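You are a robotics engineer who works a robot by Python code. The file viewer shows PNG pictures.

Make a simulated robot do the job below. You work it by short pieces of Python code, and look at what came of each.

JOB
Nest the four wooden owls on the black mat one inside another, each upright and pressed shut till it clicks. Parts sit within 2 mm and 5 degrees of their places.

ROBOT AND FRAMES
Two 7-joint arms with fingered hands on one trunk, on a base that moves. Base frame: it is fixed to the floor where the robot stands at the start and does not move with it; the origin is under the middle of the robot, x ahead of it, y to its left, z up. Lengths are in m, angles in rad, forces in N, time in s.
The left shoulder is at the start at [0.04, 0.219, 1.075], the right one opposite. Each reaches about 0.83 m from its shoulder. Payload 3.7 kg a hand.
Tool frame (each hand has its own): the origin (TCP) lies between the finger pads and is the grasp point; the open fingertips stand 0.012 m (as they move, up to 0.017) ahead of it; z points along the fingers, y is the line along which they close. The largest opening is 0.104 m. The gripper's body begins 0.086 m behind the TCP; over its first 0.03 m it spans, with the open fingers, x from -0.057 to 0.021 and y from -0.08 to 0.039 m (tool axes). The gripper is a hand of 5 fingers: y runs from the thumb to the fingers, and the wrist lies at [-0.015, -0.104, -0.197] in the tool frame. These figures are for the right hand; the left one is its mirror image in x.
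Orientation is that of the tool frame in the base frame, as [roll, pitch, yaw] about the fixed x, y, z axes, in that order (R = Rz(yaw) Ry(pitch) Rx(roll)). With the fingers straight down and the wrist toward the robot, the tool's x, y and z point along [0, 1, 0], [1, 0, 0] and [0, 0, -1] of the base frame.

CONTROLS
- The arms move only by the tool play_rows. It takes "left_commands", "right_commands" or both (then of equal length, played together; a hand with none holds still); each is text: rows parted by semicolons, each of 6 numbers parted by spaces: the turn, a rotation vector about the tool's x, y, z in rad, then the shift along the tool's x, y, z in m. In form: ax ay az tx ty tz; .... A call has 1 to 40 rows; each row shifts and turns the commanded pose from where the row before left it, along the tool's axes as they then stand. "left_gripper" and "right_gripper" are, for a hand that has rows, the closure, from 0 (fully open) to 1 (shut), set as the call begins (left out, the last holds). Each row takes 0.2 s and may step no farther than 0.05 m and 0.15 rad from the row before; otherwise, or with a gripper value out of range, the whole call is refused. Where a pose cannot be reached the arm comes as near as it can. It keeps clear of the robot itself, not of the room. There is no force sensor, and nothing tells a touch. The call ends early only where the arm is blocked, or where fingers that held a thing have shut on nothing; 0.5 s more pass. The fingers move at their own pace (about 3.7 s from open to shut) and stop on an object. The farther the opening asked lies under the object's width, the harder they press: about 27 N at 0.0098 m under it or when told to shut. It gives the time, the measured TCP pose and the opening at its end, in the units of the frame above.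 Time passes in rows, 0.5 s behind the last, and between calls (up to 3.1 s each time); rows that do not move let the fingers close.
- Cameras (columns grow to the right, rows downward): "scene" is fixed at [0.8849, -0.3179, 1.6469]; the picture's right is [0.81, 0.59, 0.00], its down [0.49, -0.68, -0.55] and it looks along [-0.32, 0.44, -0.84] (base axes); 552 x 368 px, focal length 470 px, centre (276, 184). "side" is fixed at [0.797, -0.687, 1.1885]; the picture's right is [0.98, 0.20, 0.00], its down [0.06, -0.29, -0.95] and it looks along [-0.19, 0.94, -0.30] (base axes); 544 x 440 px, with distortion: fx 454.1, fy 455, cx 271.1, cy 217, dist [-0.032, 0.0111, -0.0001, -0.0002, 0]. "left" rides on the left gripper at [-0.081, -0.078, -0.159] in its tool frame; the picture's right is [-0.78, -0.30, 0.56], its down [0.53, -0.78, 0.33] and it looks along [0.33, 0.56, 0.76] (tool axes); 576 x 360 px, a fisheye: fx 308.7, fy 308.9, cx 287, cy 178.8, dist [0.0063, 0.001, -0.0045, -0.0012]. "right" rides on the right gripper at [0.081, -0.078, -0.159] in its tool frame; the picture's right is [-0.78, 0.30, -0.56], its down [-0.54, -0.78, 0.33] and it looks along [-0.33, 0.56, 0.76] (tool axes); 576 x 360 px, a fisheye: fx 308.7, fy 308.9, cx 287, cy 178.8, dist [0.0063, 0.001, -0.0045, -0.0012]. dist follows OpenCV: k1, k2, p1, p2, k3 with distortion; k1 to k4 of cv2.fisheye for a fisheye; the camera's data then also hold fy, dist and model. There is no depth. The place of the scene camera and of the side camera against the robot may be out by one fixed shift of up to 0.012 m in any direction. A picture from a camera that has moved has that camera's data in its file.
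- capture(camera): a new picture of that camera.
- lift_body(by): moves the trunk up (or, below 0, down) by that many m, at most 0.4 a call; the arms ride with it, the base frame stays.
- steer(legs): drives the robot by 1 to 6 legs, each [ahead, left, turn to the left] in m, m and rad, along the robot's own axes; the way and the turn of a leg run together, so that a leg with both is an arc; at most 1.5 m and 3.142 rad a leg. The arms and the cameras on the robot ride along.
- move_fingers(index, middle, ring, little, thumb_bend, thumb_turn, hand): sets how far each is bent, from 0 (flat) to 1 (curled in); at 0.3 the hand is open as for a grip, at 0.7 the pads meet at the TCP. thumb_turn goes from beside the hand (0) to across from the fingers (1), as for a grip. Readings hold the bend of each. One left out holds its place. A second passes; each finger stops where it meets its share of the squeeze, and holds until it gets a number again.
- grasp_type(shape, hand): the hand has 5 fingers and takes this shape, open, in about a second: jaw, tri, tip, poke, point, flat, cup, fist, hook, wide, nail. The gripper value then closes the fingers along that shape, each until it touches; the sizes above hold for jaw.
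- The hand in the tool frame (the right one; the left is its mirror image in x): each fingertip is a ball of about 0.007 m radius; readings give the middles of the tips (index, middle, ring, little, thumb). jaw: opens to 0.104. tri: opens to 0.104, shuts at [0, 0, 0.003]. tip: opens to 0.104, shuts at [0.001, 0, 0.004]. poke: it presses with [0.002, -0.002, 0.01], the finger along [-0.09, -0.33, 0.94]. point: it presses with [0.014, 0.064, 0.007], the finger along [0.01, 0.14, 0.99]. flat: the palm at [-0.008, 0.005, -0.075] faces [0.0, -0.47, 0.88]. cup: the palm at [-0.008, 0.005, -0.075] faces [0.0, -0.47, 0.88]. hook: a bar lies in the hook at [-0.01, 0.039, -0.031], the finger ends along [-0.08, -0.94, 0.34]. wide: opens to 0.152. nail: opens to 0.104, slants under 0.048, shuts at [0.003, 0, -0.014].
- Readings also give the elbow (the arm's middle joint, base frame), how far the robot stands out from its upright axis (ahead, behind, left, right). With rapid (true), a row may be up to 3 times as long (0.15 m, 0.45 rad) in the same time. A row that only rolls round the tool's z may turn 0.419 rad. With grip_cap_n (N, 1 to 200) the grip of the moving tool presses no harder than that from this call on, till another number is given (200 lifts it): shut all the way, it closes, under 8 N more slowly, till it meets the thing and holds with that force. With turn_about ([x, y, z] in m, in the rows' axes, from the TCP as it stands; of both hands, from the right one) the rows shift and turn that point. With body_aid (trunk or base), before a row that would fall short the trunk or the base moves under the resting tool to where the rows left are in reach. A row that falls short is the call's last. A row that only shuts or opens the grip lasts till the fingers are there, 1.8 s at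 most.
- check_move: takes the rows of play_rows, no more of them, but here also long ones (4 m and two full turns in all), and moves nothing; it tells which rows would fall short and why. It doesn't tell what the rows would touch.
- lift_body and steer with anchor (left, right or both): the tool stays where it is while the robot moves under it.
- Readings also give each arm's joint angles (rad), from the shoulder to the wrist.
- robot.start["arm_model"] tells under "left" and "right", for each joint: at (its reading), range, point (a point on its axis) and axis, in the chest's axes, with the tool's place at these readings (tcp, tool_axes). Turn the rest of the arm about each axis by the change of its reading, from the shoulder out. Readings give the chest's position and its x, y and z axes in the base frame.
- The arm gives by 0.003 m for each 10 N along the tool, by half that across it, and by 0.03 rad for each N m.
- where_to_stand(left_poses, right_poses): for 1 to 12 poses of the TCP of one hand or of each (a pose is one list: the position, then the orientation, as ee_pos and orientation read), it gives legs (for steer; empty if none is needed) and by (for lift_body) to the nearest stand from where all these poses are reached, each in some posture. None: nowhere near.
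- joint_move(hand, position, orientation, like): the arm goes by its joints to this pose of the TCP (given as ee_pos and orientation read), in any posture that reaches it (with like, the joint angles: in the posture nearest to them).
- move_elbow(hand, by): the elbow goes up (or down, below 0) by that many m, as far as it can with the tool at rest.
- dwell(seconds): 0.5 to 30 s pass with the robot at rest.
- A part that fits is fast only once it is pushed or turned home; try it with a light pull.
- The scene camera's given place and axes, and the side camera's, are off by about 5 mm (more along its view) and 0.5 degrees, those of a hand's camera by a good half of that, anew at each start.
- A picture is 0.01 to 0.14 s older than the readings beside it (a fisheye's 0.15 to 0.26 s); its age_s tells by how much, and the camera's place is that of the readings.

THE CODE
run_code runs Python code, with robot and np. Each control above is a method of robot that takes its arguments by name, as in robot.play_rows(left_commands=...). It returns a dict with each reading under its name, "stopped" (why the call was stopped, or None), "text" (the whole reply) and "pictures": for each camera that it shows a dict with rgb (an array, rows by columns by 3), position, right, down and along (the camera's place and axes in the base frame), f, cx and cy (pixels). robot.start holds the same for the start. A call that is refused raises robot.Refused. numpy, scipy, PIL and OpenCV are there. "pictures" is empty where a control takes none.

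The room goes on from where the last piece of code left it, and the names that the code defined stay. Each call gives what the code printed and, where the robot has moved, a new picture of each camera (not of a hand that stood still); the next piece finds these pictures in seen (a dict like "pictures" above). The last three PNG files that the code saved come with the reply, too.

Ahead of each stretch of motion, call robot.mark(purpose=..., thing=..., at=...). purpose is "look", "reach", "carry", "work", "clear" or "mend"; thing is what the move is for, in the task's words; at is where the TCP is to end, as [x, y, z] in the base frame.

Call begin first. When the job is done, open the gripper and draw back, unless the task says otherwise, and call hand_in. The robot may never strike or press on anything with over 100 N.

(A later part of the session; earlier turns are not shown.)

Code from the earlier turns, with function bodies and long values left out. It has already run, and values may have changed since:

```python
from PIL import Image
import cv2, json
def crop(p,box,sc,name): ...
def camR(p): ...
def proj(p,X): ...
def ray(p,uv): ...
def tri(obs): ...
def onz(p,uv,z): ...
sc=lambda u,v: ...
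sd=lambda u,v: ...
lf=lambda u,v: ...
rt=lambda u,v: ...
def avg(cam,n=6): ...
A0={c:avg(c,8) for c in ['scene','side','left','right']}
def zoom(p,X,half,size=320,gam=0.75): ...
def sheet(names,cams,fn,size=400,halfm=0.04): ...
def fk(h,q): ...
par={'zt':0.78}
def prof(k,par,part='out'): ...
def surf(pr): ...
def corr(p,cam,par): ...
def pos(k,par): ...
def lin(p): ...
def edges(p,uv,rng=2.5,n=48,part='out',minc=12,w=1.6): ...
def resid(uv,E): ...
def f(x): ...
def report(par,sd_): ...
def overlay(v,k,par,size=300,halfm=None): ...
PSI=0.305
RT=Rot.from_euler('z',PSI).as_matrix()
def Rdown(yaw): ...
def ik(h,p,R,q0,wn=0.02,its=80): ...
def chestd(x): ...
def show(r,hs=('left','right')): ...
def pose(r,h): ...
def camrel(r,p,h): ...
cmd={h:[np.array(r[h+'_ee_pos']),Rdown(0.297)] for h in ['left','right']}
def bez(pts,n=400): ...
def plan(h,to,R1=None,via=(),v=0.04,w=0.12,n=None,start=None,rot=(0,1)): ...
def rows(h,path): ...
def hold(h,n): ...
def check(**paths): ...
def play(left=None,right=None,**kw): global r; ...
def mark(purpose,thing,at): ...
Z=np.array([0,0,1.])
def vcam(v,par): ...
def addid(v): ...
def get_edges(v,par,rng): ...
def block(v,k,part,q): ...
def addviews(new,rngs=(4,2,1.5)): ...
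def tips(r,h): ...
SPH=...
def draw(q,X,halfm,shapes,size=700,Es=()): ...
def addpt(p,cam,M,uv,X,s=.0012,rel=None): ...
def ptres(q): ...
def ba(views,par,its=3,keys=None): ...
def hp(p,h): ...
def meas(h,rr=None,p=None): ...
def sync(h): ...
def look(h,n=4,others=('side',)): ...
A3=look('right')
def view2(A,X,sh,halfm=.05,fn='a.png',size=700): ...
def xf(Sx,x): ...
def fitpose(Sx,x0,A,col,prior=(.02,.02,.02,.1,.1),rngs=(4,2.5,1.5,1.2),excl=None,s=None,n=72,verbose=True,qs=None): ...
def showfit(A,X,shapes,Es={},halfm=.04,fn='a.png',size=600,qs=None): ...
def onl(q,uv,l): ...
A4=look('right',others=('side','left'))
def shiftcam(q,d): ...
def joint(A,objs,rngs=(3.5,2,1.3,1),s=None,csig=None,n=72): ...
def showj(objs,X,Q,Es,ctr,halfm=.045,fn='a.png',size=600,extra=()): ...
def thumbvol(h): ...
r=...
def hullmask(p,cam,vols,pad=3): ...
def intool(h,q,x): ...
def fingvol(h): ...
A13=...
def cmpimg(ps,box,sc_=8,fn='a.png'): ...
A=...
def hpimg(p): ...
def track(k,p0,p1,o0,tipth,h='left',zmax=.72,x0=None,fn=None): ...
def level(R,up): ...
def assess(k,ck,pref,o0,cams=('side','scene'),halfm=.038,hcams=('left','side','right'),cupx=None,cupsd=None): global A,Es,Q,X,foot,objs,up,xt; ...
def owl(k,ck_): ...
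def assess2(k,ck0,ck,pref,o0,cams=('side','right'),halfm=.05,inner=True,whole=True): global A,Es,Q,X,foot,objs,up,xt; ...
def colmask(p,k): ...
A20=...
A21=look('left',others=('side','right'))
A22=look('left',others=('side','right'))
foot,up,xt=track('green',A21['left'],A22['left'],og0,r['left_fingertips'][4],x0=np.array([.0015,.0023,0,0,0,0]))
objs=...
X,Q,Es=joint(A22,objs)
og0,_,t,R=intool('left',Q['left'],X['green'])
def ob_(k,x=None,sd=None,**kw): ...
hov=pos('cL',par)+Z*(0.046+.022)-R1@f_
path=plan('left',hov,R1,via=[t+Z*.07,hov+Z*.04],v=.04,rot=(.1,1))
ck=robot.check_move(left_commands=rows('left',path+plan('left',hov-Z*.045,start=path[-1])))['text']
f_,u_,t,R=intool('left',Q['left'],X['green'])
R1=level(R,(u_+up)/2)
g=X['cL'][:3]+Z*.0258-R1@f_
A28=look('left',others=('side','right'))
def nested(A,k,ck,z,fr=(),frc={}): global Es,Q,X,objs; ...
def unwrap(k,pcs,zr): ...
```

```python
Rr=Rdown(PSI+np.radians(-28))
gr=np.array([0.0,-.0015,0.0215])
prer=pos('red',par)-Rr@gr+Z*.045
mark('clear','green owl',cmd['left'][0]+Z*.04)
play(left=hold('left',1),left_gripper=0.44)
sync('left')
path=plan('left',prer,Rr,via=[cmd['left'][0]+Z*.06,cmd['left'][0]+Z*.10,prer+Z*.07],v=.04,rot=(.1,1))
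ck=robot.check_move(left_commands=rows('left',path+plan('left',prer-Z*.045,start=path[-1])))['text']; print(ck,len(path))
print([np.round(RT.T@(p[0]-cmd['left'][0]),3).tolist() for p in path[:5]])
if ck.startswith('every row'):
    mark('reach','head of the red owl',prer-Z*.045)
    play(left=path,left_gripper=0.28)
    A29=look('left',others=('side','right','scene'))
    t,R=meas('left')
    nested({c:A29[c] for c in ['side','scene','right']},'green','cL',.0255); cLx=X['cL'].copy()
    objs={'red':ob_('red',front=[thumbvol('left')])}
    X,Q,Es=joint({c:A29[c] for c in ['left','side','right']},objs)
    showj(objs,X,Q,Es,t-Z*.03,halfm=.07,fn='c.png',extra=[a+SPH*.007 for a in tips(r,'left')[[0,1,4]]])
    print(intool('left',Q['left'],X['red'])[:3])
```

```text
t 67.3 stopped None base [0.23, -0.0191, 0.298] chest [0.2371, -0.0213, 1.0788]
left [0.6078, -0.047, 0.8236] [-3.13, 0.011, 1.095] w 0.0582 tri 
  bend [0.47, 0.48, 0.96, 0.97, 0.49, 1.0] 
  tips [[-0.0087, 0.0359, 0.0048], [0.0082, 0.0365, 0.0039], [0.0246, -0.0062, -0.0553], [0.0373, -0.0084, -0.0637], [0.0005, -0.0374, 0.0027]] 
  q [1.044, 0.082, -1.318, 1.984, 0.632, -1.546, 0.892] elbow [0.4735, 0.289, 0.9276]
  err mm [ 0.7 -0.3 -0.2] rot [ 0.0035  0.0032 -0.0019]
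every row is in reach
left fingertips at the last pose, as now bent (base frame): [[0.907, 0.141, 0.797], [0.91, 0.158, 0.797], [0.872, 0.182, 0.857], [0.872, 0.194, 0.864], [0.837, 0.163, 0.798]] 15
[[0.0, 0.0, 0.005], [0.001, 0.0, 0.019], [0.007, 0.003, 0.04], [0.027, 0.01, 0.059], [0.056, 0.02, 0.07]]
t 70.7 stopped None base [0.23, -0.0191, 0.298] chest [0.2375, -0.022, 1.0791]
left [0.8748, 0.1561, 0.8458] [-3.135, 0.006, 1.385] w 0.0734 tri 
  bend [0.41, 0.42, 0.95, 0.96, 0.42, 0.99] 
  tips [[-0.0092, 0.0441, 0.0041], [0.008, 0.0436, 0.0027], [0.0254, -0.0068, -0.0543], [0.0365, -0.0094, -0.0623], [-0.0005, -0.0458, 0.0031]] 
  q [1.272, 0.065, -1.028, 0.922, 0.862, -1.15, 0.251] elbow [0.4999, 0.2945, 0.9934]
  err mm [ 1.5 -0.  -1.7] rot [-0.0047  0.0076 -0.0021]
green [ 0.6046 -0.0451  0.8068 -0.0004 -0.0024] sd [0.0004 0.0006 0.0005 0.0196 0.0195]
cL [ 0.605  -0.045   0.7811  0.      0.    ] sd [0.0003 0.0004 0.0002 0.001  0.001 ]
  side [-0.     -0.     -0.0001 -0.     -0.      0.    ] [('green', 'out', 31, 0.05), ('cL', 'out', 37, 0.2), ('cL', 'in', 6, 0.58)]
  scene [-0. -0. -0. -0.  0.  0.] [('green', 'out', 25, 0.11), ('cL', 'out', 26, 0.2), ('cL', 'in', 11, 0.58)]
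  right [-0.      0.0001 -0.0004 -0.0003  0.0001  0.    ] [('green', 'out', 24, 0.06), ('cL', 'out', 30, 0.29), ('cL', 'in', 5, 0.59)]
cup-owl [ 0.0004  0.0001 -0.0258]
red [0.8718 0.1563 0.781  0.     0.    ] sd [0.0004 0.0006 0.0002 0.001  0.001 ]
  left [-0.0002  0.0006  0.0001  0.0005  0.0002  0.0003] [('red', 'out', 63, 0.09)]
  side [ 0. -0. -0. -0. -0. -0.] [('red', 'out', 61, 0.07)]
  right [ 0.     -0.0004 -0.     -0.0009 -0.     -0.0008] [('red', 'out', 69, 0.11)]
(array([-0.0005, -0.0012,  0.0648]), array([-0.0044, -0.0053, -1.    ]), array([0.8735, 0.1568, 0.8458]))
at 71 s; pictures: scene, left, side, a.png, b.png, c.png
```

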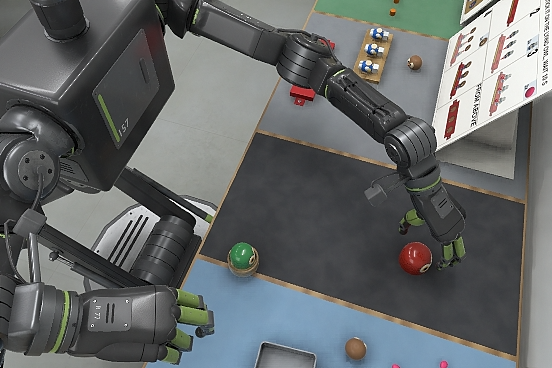

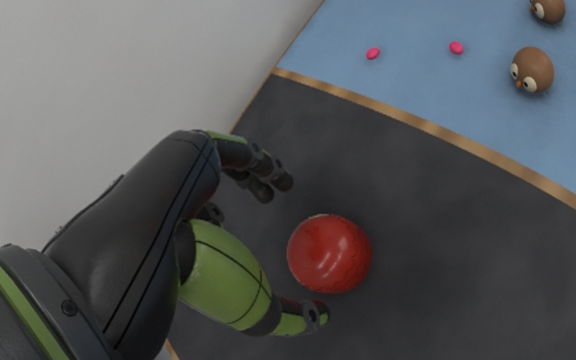

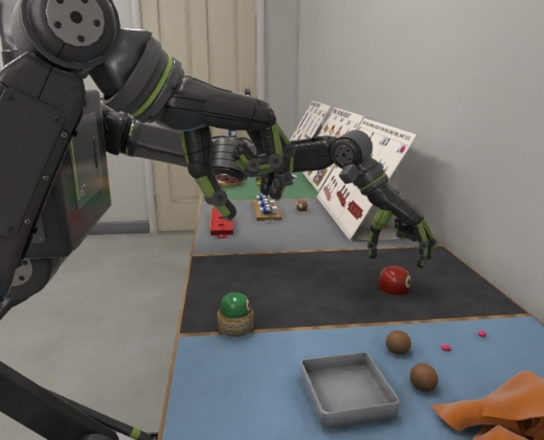

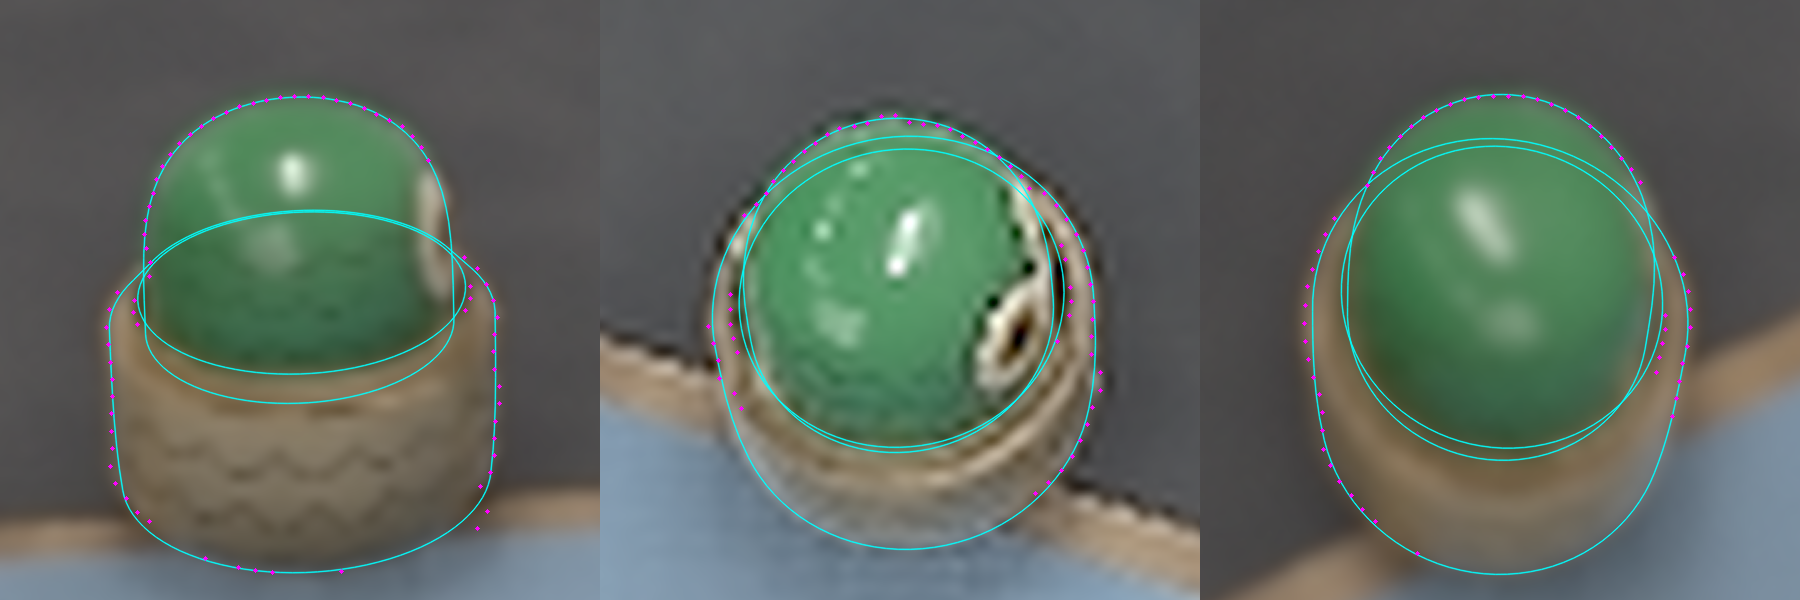

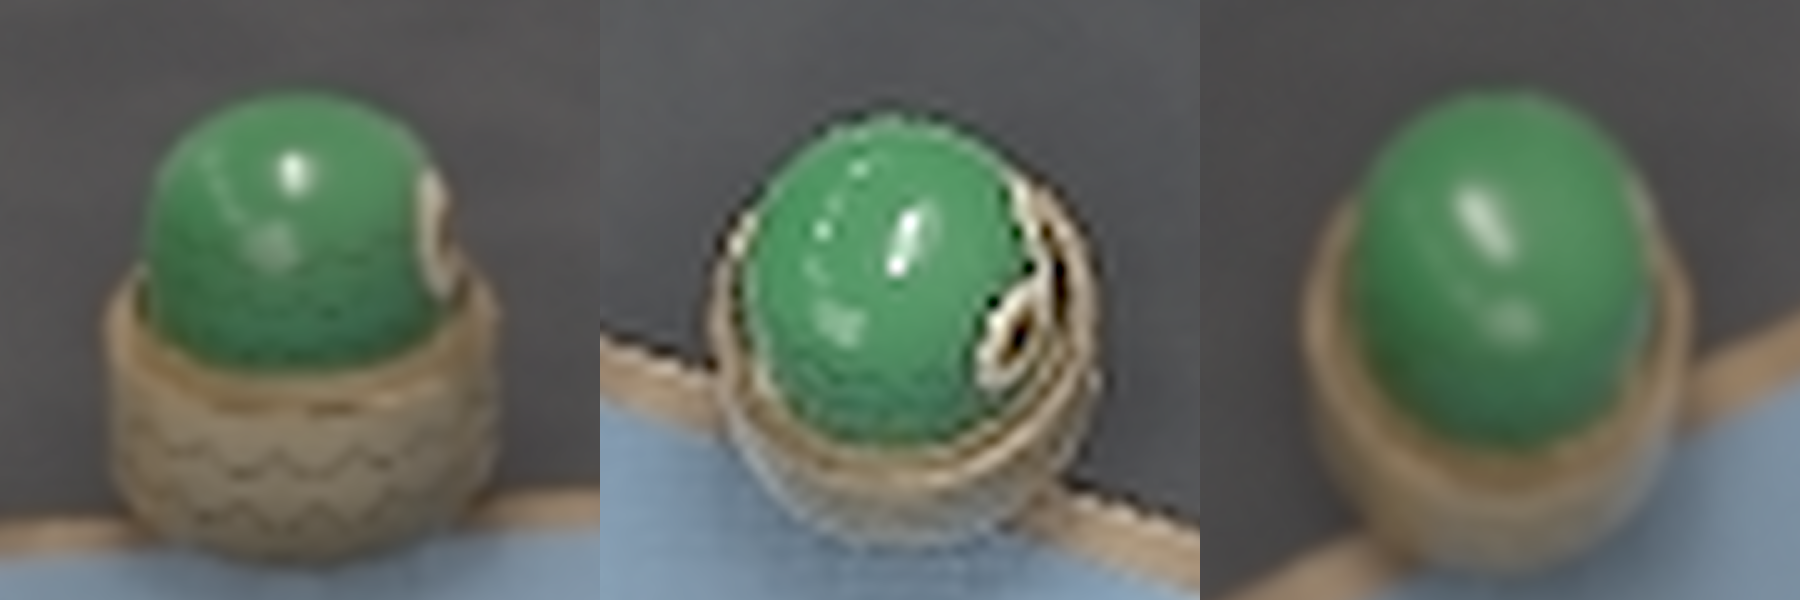

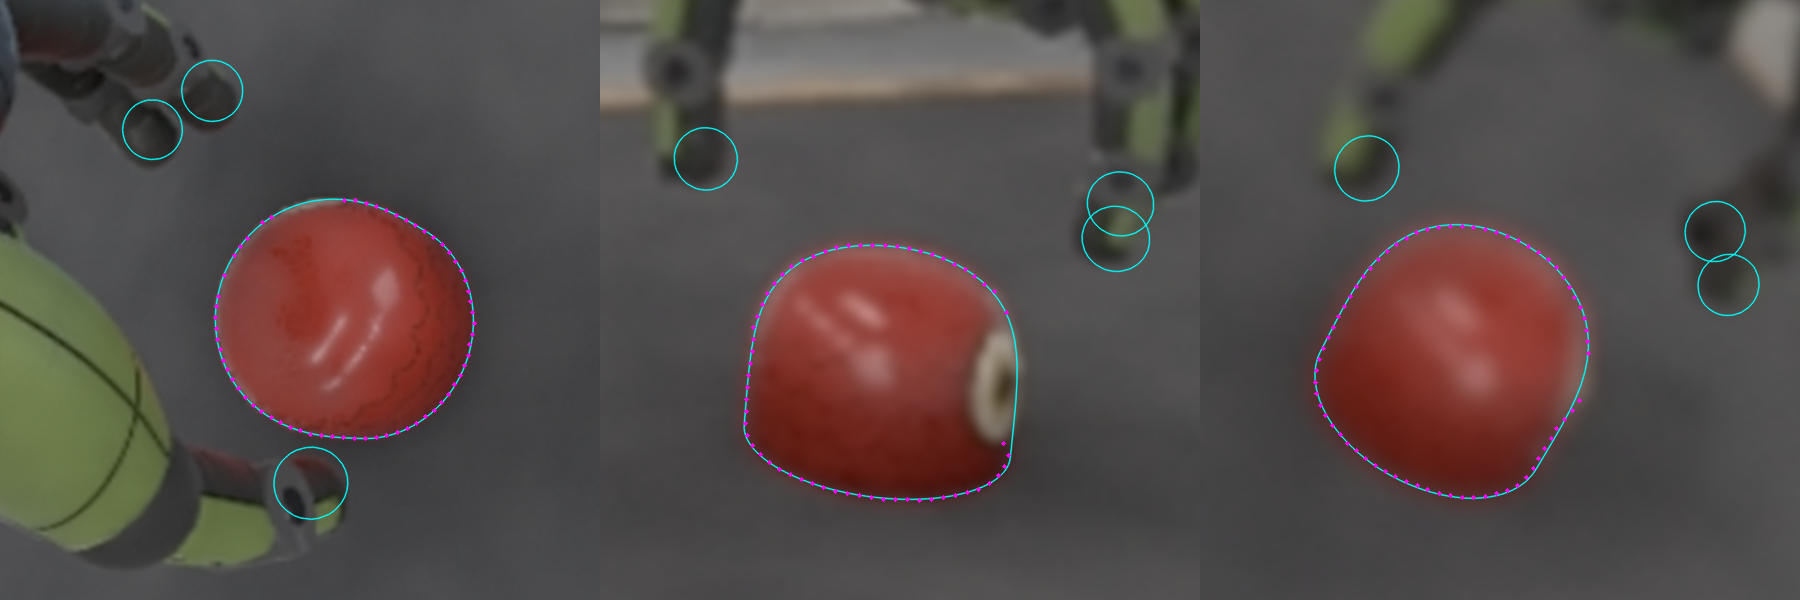

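```python
_,_,t,R=intool('left',Q['left'],X['red']); cmd['left']=[t,R]
g=X['red'][:3]-Rr@gr+[0,.0007,-.0005]
play(left=plan('left',g,Rr,via=[g+Z*.03],n=5))
A30=look('left',others=('side','right'))
t,R=meas('left')
objs={'red':ob_('red',front=[thumbvol('left')],frontc={c:fingvol('left') for c in ['side','right']})}
X,Q,Es=joint(A30,objs)
showj(objs,X,Q,Es,t,halfm=.055,extra=[a+SPH*.007 for a in tips(r,'left')[[0,1,4]]])
print(intool('left',Q['left'],X['red'])[:3])
```

```text
t 72.7 stopped None base [0.23, -0.0191, 0.298] chest [0.2375, -0.022, 1.0791]
left [0.8731, 0.1573, 0.8016] [3.139, -0.002, 1.39] w 0.0734 tri 
  bend [0.41, 0.42, 0.95, 0.96, 0.42, 0.99] 
  tips [[-0.0092, 0.0441, 0.0041], [0.008, 0.0436, 0.0027], [0.0254, -0.0068, -0.0543], [0.0365, -0.0094, -0.0623], [-0.0005, -0.0458, 0.0031]] 
  q [1.199, 0.063, -1.045, 0.904, 0.813, -1.063, 0.253] elbow [0.4947, 0.29, 0.9733]
  err mm [-0.2  0.5 -0.4] rot [ 0.0015 -0.0029  0.0029]
red [ 0.8719  0.1566  0.781  -0.      0.0001] sd [0.0004 0.0006 0.0002 0.001  0.001 ]
  left [ 0.0005  0.0001 -0.0016 -0.0005  0.0002 -0.0001] [('red', 'out', 51, 0.14)]
  side [-0.0001  0.      0.0001  0.      0.      0.    ] [('red', 'out', 62, 0.08)]
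  right [-0.0002 -0.0004  0.0001 -0.0004 -0.     -0.0002] [('red', 'out', 63, 0.17)]
(array([-0.0005, -0.0021,  0.0191]), array([ 0.0023,  0.0047, -1.    ]), array([0.874 , 0.1567, 0.8001]))
at 73 s; pictures: scene, left, side, a.png
```

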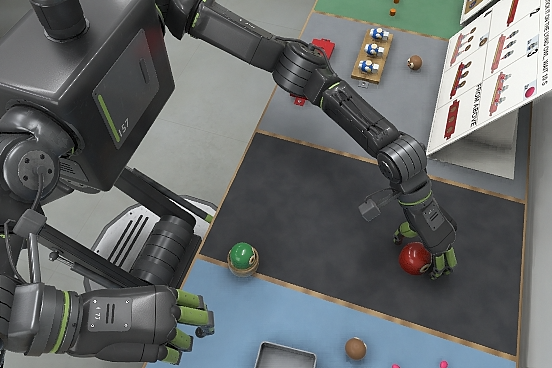

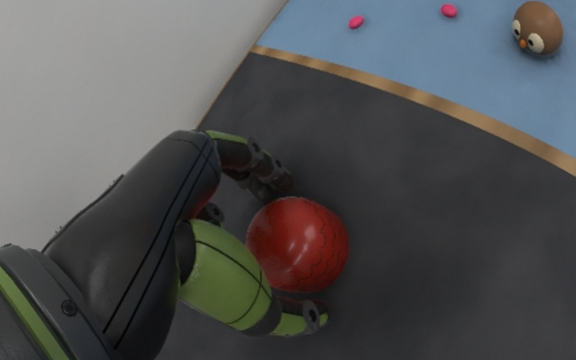

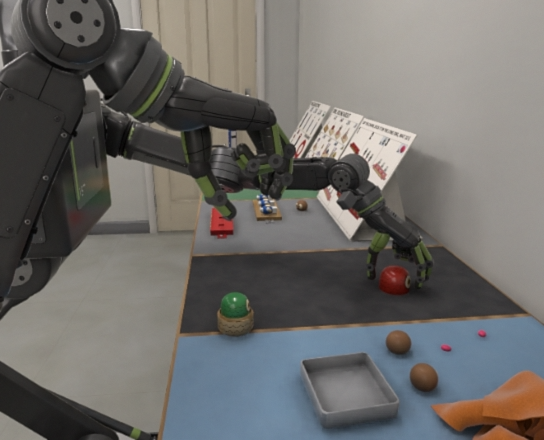

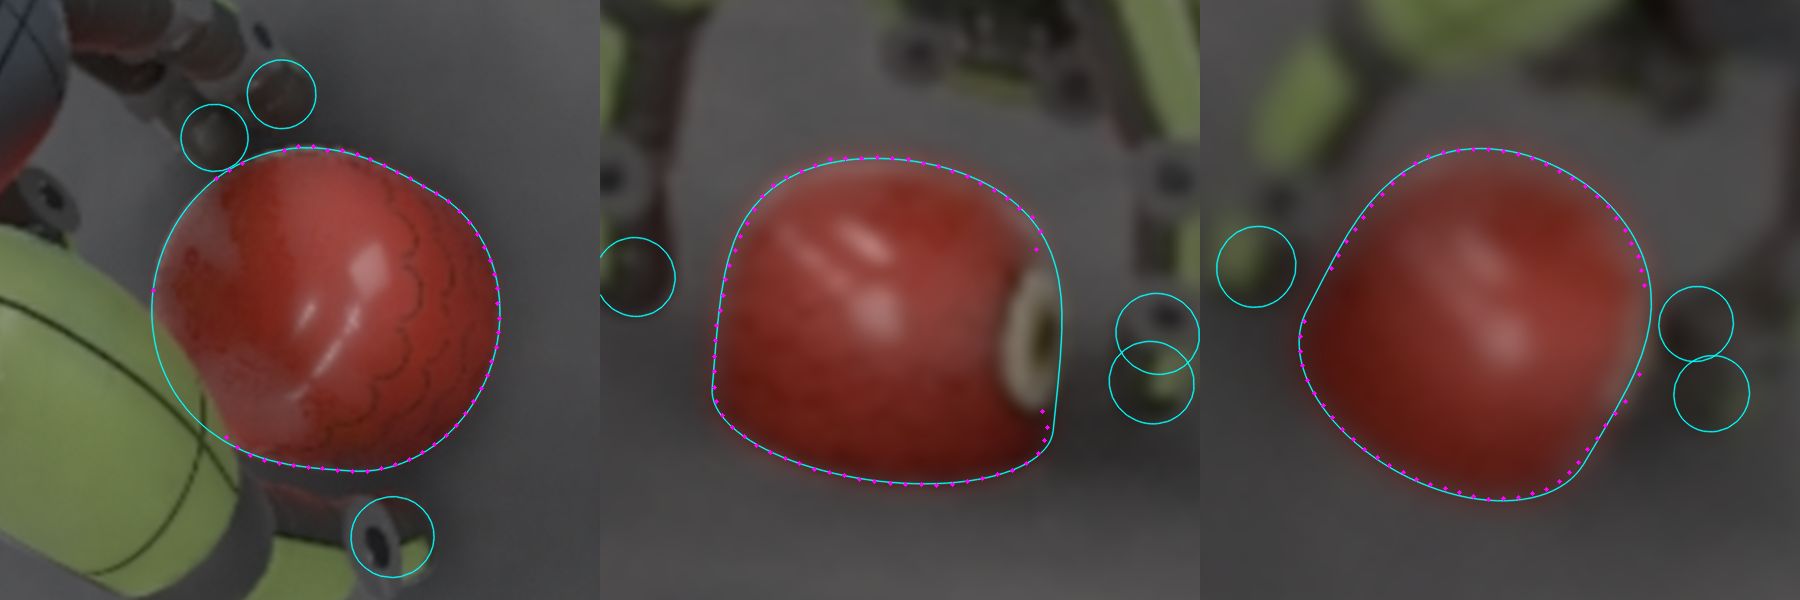

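```python
or0=intool('left',Q['left'],X['red'])[0]
play(left=hold('left',1),left_gripper=1.0,grip_cap_n=20)
A31=look('left',others=('side','right'))
foot,up,xt=track('red',A30['left'],A31['left'],or0,r['left_fingertips'][4])
objs={'red':ob_('red',sd=[.002,.002,.001,.03,.03],front=[thumbvol('left')],frontc={c:fingvol('left') for c in ['side','right']})}
X,Q,Es=joint(A31,objs)
f_,u_,t,R=intool('left',Q['left'],X['red']); print(f_,u_); cmd['left']=[t,R]
R1=Rdown(PSI+np.radians(-42))
par['cL.x'],par['cL.y']=cLx[:2]
hov=pos('cL',par)+Z*0.072-R1@foot
path=plan('left',hov,R1,via=[t+Z*.09,hov+Z*.045],v=.04,rot=(.1,1))
ck=robot.check_move(left_commands=rows('left',path+plan('left',hov-Z*.055,start=path[-1])))['text']; print(ck,len(path))
if ck.startswith('every row') and 0.043<r['left_width']<0.06 and np.linalg.norm(up[:2])<.06 and np.linalg.norm(foot-or0)<.004:
    mark('carry','head of the red owl',hov-Z*.045)
    play(left=path)
    assess('red','cL',A30['left'],or0,cams=('side','right'),halfm=.075); A32=A
```

```text
t 74.4 stopped None base [0.23, -0.0191, 0.298] chest [0.2375, -0.022, 1.0791]
left [0.8732, 0.1572, 0.8014] [3.139, -0.002, 1.39] w 0.0484 tri 
  bend [0.5, 0.51, 0.98, 0.99, 0.53, 1.0] 
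  tips [[-0.0091, 0.0334, 0.0038], [0.0092, 0.0321, 0.004], [0.0257, -0.0073, -0.0588], [0.0361, -0.008, -0.0656], [-0.0001, -0.0329, 0.0022]] 
  q [1.199, 0.063, -1.045, 0.904, 0.813, -1.063, 0.253] elbow [0.4947, 0.29, 0.9733]
  err mm [-0.1  0.4 -0.6] rot [ 0.0015 -0.0029  0.0029]
track [-0.0008  0.0017  0.0001  0.0038  0.0075 -0.0101] corr 0.80 foot [-0.0012 -0.0006  0.0192] up [-0.0075  0.0038 -1.    ] edge mad 0.14
red [0.8723 0.1561 0.7811 0.0102 0.0222] sd [0.0005 0.0008 0.0005 0.0112 0.0164]
  left [-0.0008  0.0005 -0.0003  0.0002  0.0007  0.0005] [('red', 'out', 37, 0.12)]
  side [ 0.0001 -0.      0.0001  0.     -0.     -0.    ] [('red', 'out', 53, 0.1)]
  right [ 0.     -0.0003 -0.0001 -0.0007  0.0001 -0.0005] [('red', 'out', 44, 0.08)]
[-0.0011 -0.0003  0.0202] [-0.0033  0.0275 -0.9996]
every row is in reach
left fingertips at the last pose, as now bent (base frame): [[0.633, -0.067, 0.815], [0.639, -0.05, 0.815], [0.611, -0.019, 0.878], [0.614, -0.009, 0.885], [0.577, -0.031, 0.816]] 15
t 78.1 stopped None base [0.23, -0.0191, 0.298] chest [0.237, -0.021, 1.0779]
left [0.6069, -0.0451, 0.8751] [-3.141, 0.005, 1.144] w 0.0472 tri 
  bend [0.5, 0.51, 1.0, 1.0, 0.54, 1.0] 
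  tips [[-0.0079, 0.0338, 0.0041], [0.0092, 0.0321, 0.004], [0.0248, -0.005, -0.0645], [0.0368, -0.0053, -0.0712], [-0.0006, -0.0336, 0.0028]] 
  q [1.182, 0.054, -1.271, 2.018, 0.742, -1.644, 0.99] elbow [0.4948, 0.2854, 0.965]
  err mm [ 0.9 -0.9  2.9] rot [-0.0043  0.0026  0.0012]
track [-0.0011  0.001   0.0002  0.0071  0.0077 -0.0007] corr 0.85 foot [-0.0015 -0.0013  0.0193] up [-0.0077  0.0071 -0.9999] edge mad 0.37
red [ 0.6049 -0.0457  0.8547  0.0163  0.0017] sd [0.0004 0.0006 0.0003 0.0115 0.0122]
cL [ 0.6051 -0.0448  0.7811  0.0001  0.0001] sd [0.0004 0.0005 0.0002 0.001  0.001 ]
  left [-0.001  -0.      0.     -0.0001  0.0005  0.0002] [('red', 'out', 25, 0.23), ('cL', 'out', 32, 0.21)]
  side [ 0.0001  0.     -0.0002 -0.     -0.     -0.    ] [('red', 'out', 41, 0.11), ('cL', 'out', 37, 0.2)]
  right [ 0.0003 -0.0002  0.0007  0.0002 -0.0005 -0.0004] [('red', 'out', 43, 0.14), ('cL', 'out', 31, 0.29)]
(array([-0.0013, -0.0005,  0.0207]), array([-0.0188,  0.0065, -0.9998]), array([ 0.6059, -0.0446,  0.8754])) cup-head [ 0.0002  0.0009 -0.0737]
at 78 s; pictures: scene, left, side, a.png, b.png
```

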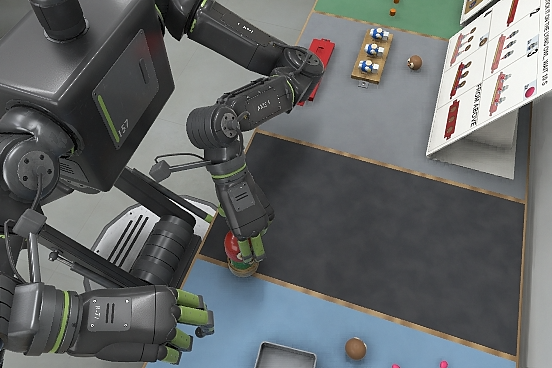

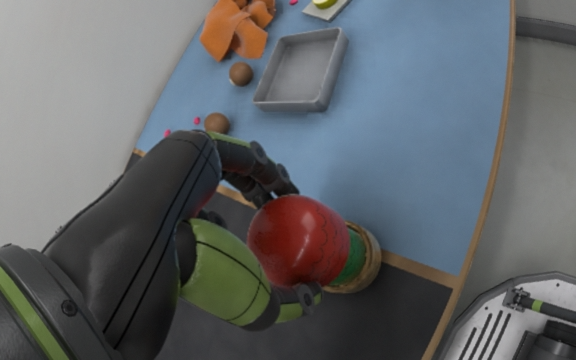

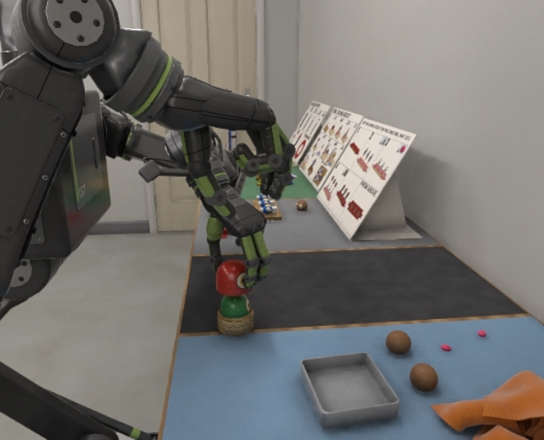

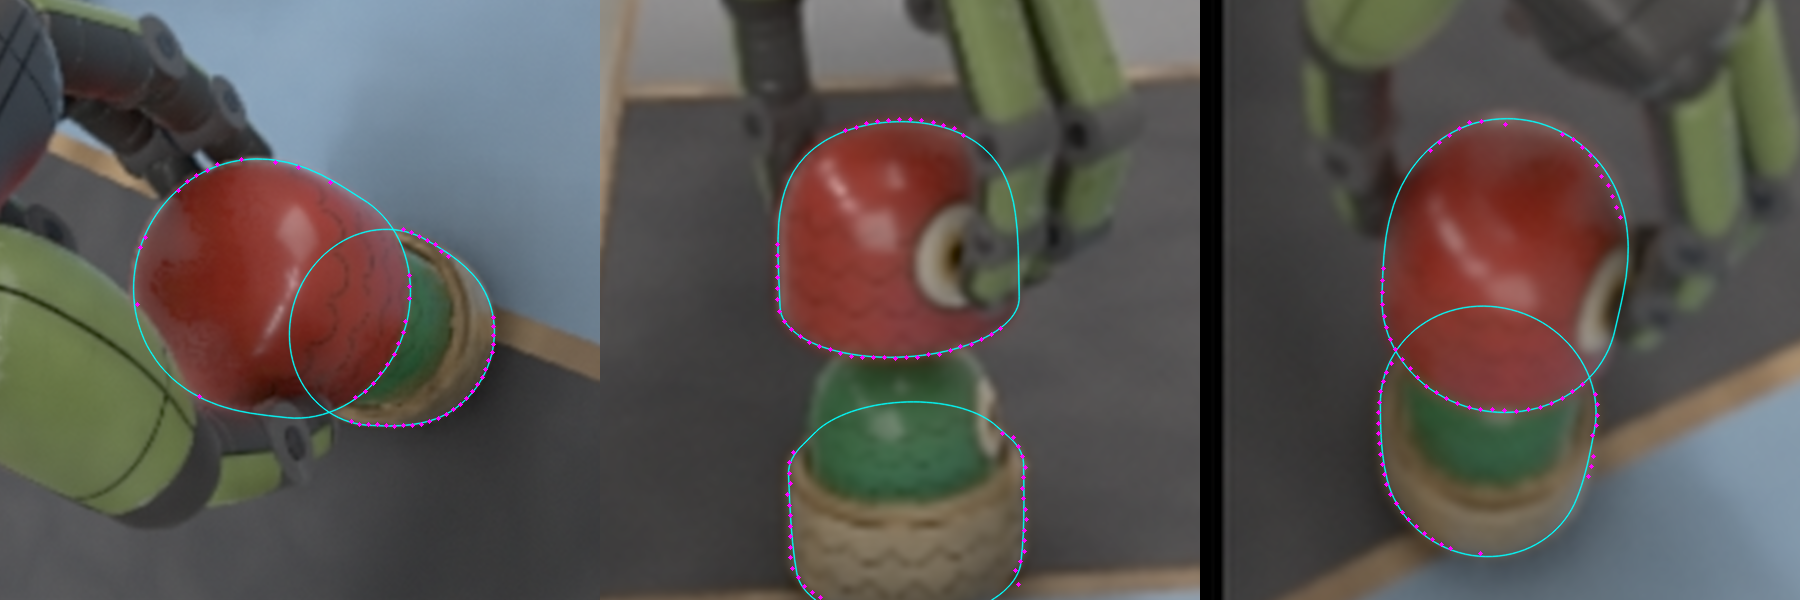

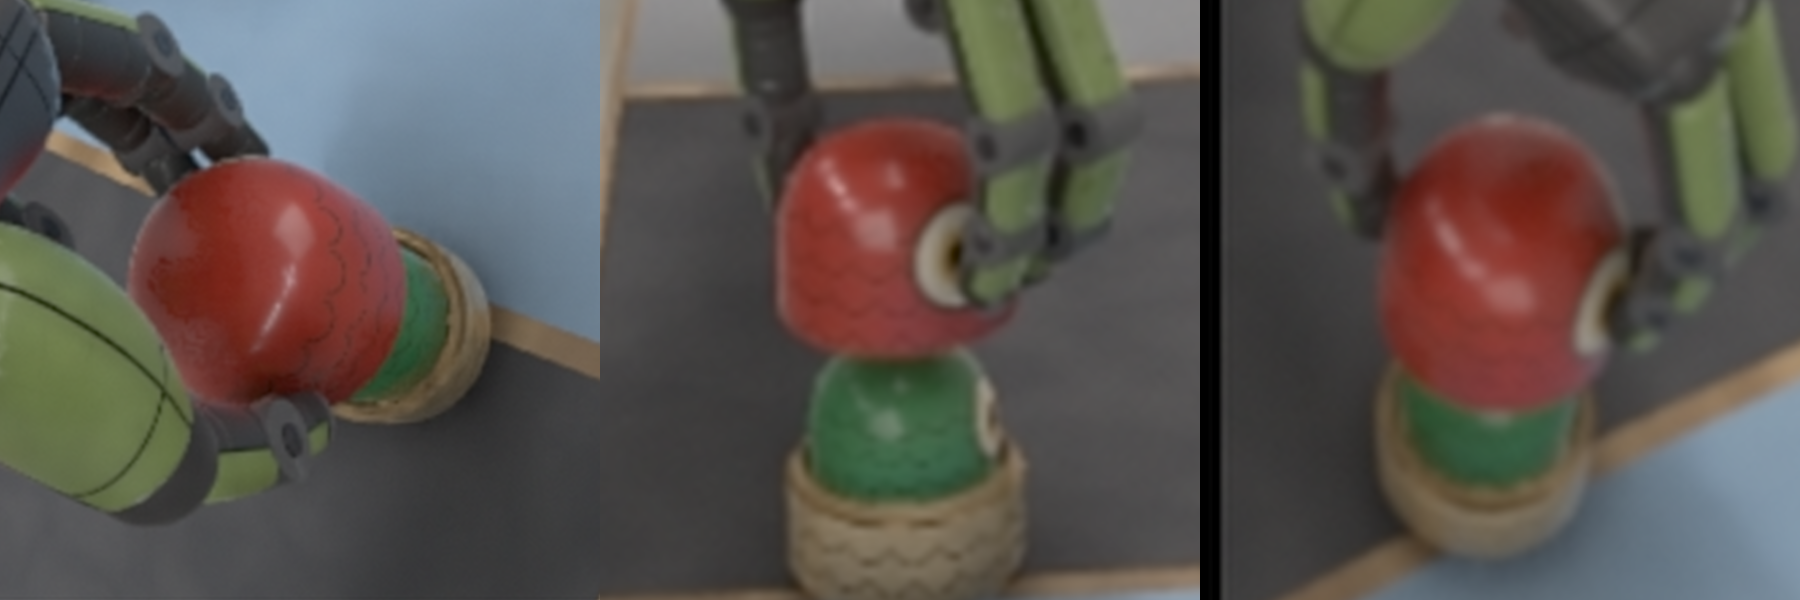

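```python
f_,u_,t,R=intool('left',Q['left'],X['red']); cmd['left']=[t,R]
R1=level(R,(u_+up)/2)
g=X['cL'][:3]+Z*.0355-R1@f_+[.0002,.0004,0]
print(g-t)
play(left=plan('left',g,R1,via=[g+Z*.036,g+Z*.025],n=6,rot=(0,.5)))
assess('red','cL',A30['left'],or0,cams=('side','right'),halfm=.055); A33=A
```

```text
[ 0.0003  0.0015 -0.0382]
t 79.6 stopped None base [0.23, -0.0191, 0.298] chest [0.237, -0.021, 1.0779]
left [0.6071, -0.0436, 0.8362] [3.133, 0.013, 1.146] w 0.0478 tri 
  bend [0.5, 0.51, 1.0, 1.0, 0.55, 1.0] 
  tips [[-0.0079, 0.0338, 0.0041], [0.0092, 0.0321, 0.004], [0.0248, -0.005, -0.0645], [0.0368, -0.0053, -0.0712], [-0.0006, -0.0336, 0.0028]] 
  q [1.107, 0.091, -1.342, 2.014, 0.646, -1.562, 0.99] elbow [0.4816, 0.2968, 0.9409]
  err mm [ 0.9 -0.5 -1. ] rot [-0.0005 -0.0017  0.0017]
track [-0.0007  0.0016  0.0009 -0.0063  0.0051 -0.0285] corr 0.73 foot [-0.0011 -0.0004  0.02  ] up [-0.0052 -0.0063 -1.    ] edge mad 0.43
red [ 0.6063 -0.0448  0.8152  0.0078 -0.0122] sd [0.0004 0.0006 0.0004 0.0121 0.0126]
cL [ 0.6052 -0.0447  0.7811  0.      0.    ] sd [0.0004 0.0005 0.0002 0.001  0.001 ]
  left [-0.0014 -0.0006 -0.0002 -0.0006  0.0017  0.    ] [('red', 'out', 33, 0.17), ('cL', 'out', 22, 0.24)]
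  side [ 0.0002  0.0001 -0.      0.     -0.     -0.    ] [('red', 'out', 40, 0.32), ('cL', 'out', 34, 0.18)]
  right [ 0.0003 -0.0004  0.0003 -0.0004 -0.0011 -0.0005] [('red', 'out', 42, 0.29), ('cL', 'out', 17, 0.22)]
(array([-0.0005,  0.    ,  0.0212]), array([-0.0254,  0.0018, -0.9997]), array([ 0.6064, -0.044 ,  0.8364])) cup-head [-0.0011  0.0001 -0.0342]
at 80 s; pictures: scene, left, side, a.png, b.png
```

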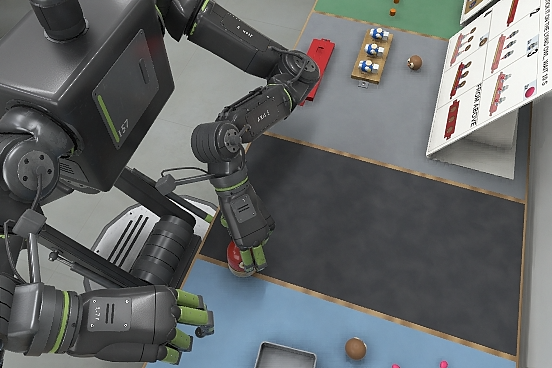

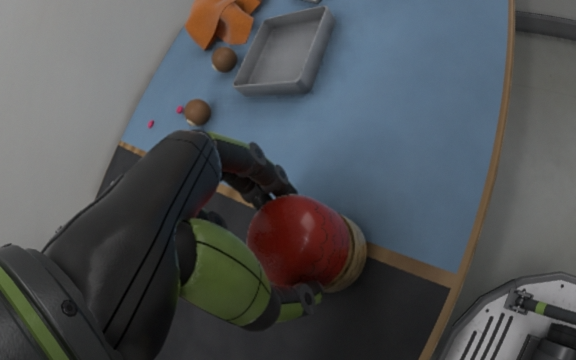

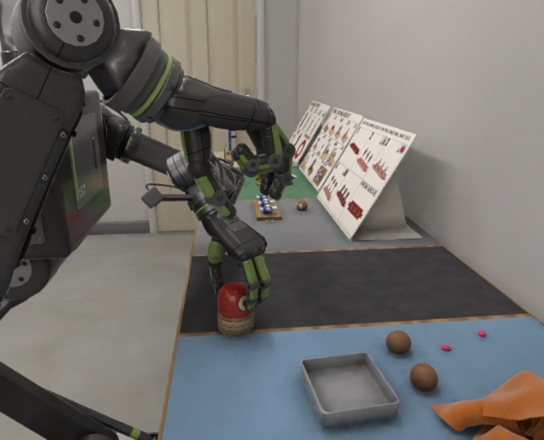

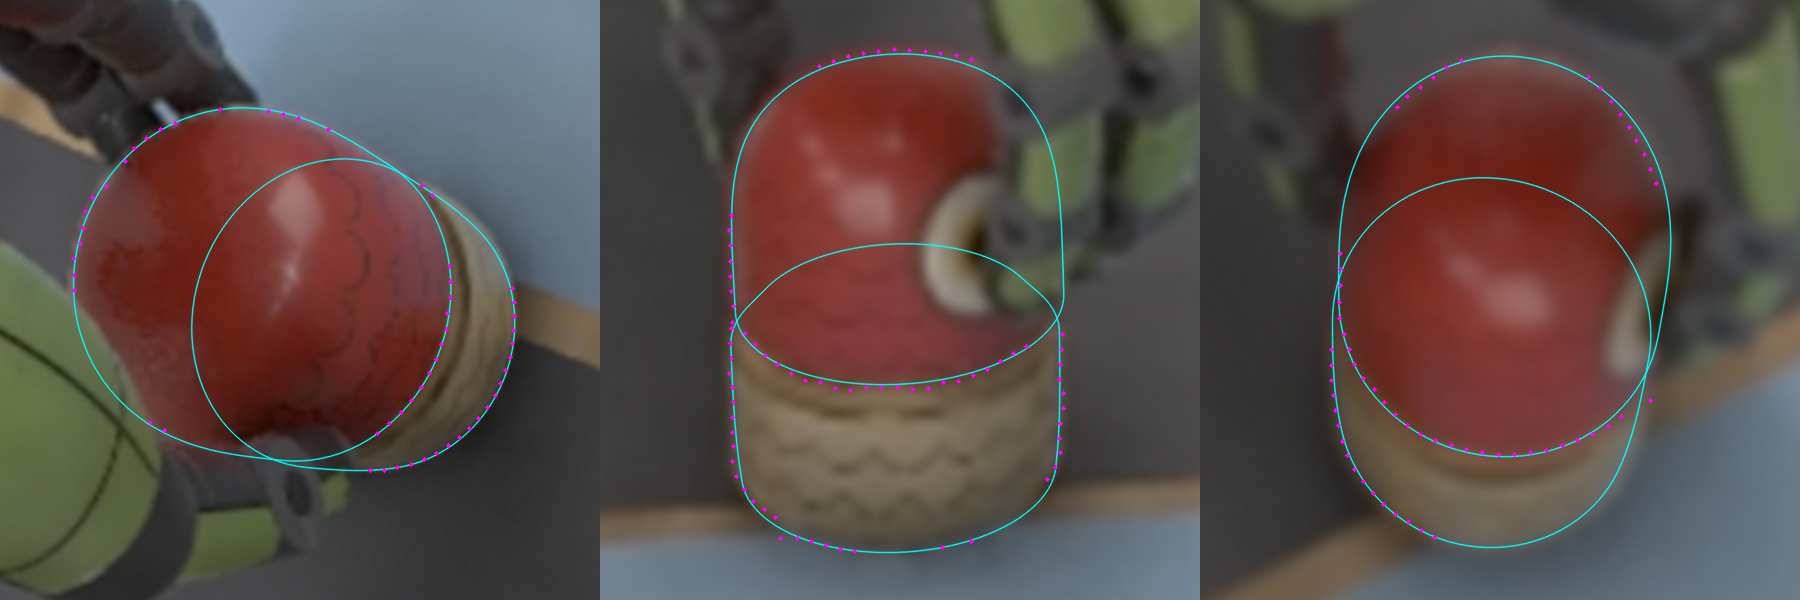

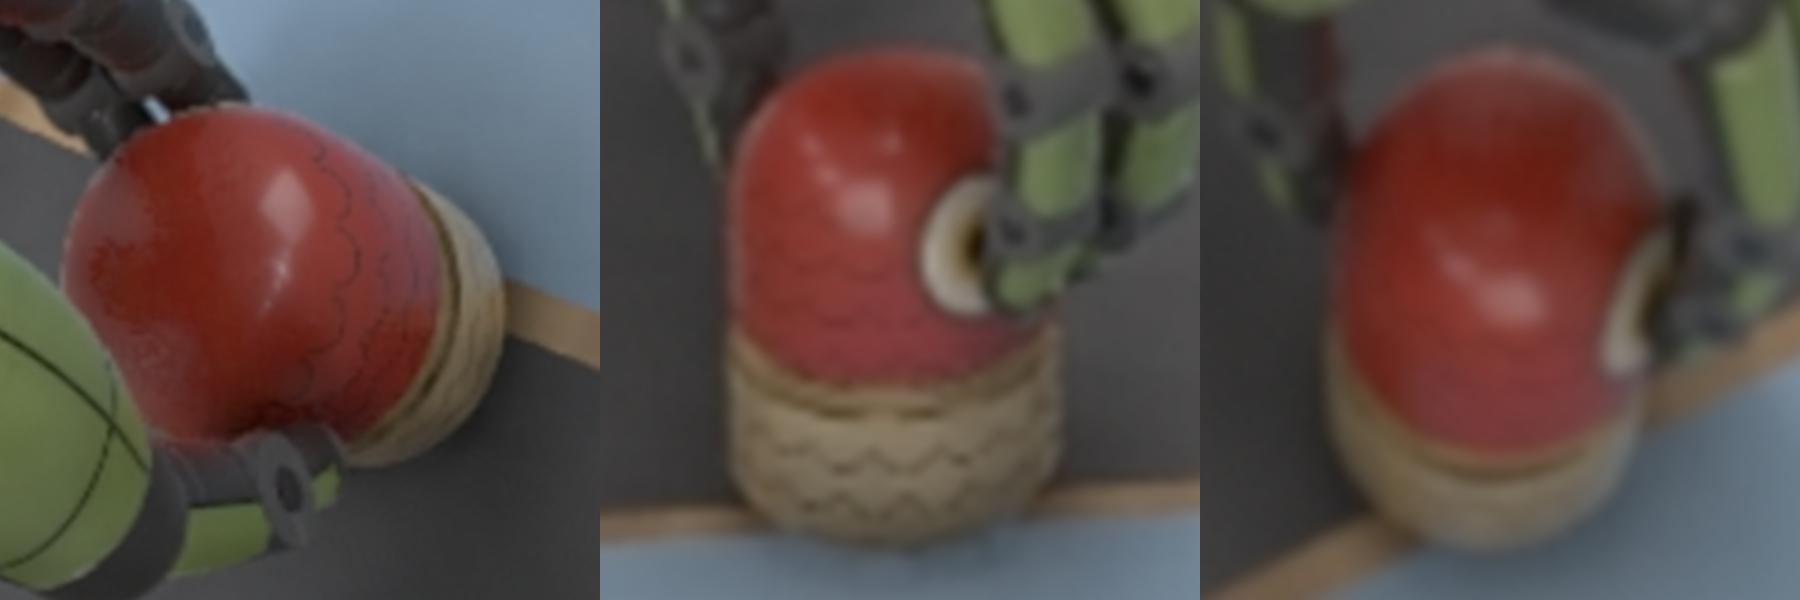

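```python
seat=cmd['left'][0]+[-.0006,0,-.0072]
mark('work','head of the red owl',seat)
play(left=plan('left',seat-Z*.007,via=[seat+Z*.007,seat+Z*.005],n=7))
assess('red','cL',A30['left'],or0,cams=('side','right'),halfm=.055); A34=A
```

```text
t 81.1 stopped None base [0.23, -0.0191, 0.3] chest [0.2357, -0.022, 1.077]
left [0.6066, -0.0446, 0.8287] [3.128, 0.012, 1.146] w 0.0473 tri 
  bend [0.5, 0.51, 1.0, 1.0, 0.55, 1.0] 
  tips [[-0.0079, 0.0338, 0.0041], [0.0092, 0.0321, 0.004], [0.0248, -0.005, -0.0645], [0.0368, -0.0053, -0.0712], [0.0005, -0.0325, 0.0025]] 
  q [1.089, 0.096, -1.356, 2.012, 0.621, -1.546, 0.991] elbow [0.4776, 0.2926, 0.9326]
  err mm [ 1.  -1.5  5.7] rot [-0.0017 -0.0067  0.0018]
track [-0.0001  0.002   0.0006  0.0042  0.0135 -0.0022] corr 0.74 foot [-0.0004 -0.0002  0.0197] up [-0.0135  0.0042 -0.9999] edge mad 0.21
red [ 0.6052 -0.045   0.8083  0.0035 -0.009 ] sd [0.0004 0.0006 0.0004 0.0119 0.0122]
cL [ 0.6053 -0.0445  0.7811 -0.      0.    ] sd [0.0004 0.0005 0.0002 0.001  0.001 ]
  left [-0.0006  0.0006  0.0004  0.0006  0.0006  0.0004] [('red', 'out', 31, 0.15), ('cL', 'out', 15, 0.19)]
  side [ 0.0001 -0.     -0.0002 -0.     -0.     -0.    ] [('red', 'out', 39, 0.09), ('cL', 'out', 32, 0.3)]
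  right [ 0.     -0.001  -0.0002 -0.0022 -0.0002 -0.0004] [('red', 'out', 36, 0.09), ('cL', 'out', 14, 0.31)]
(array([0.    , 0.0001, 0.0207]), array([-0.0198,  0.007 , -0.9998]), array([ 0.605 , -0.0447,  0.8289])) cup-head [ 0.      0.0006 -0.0272]
at 81 s; pictures: scene, left, side, a.png, b.png
```

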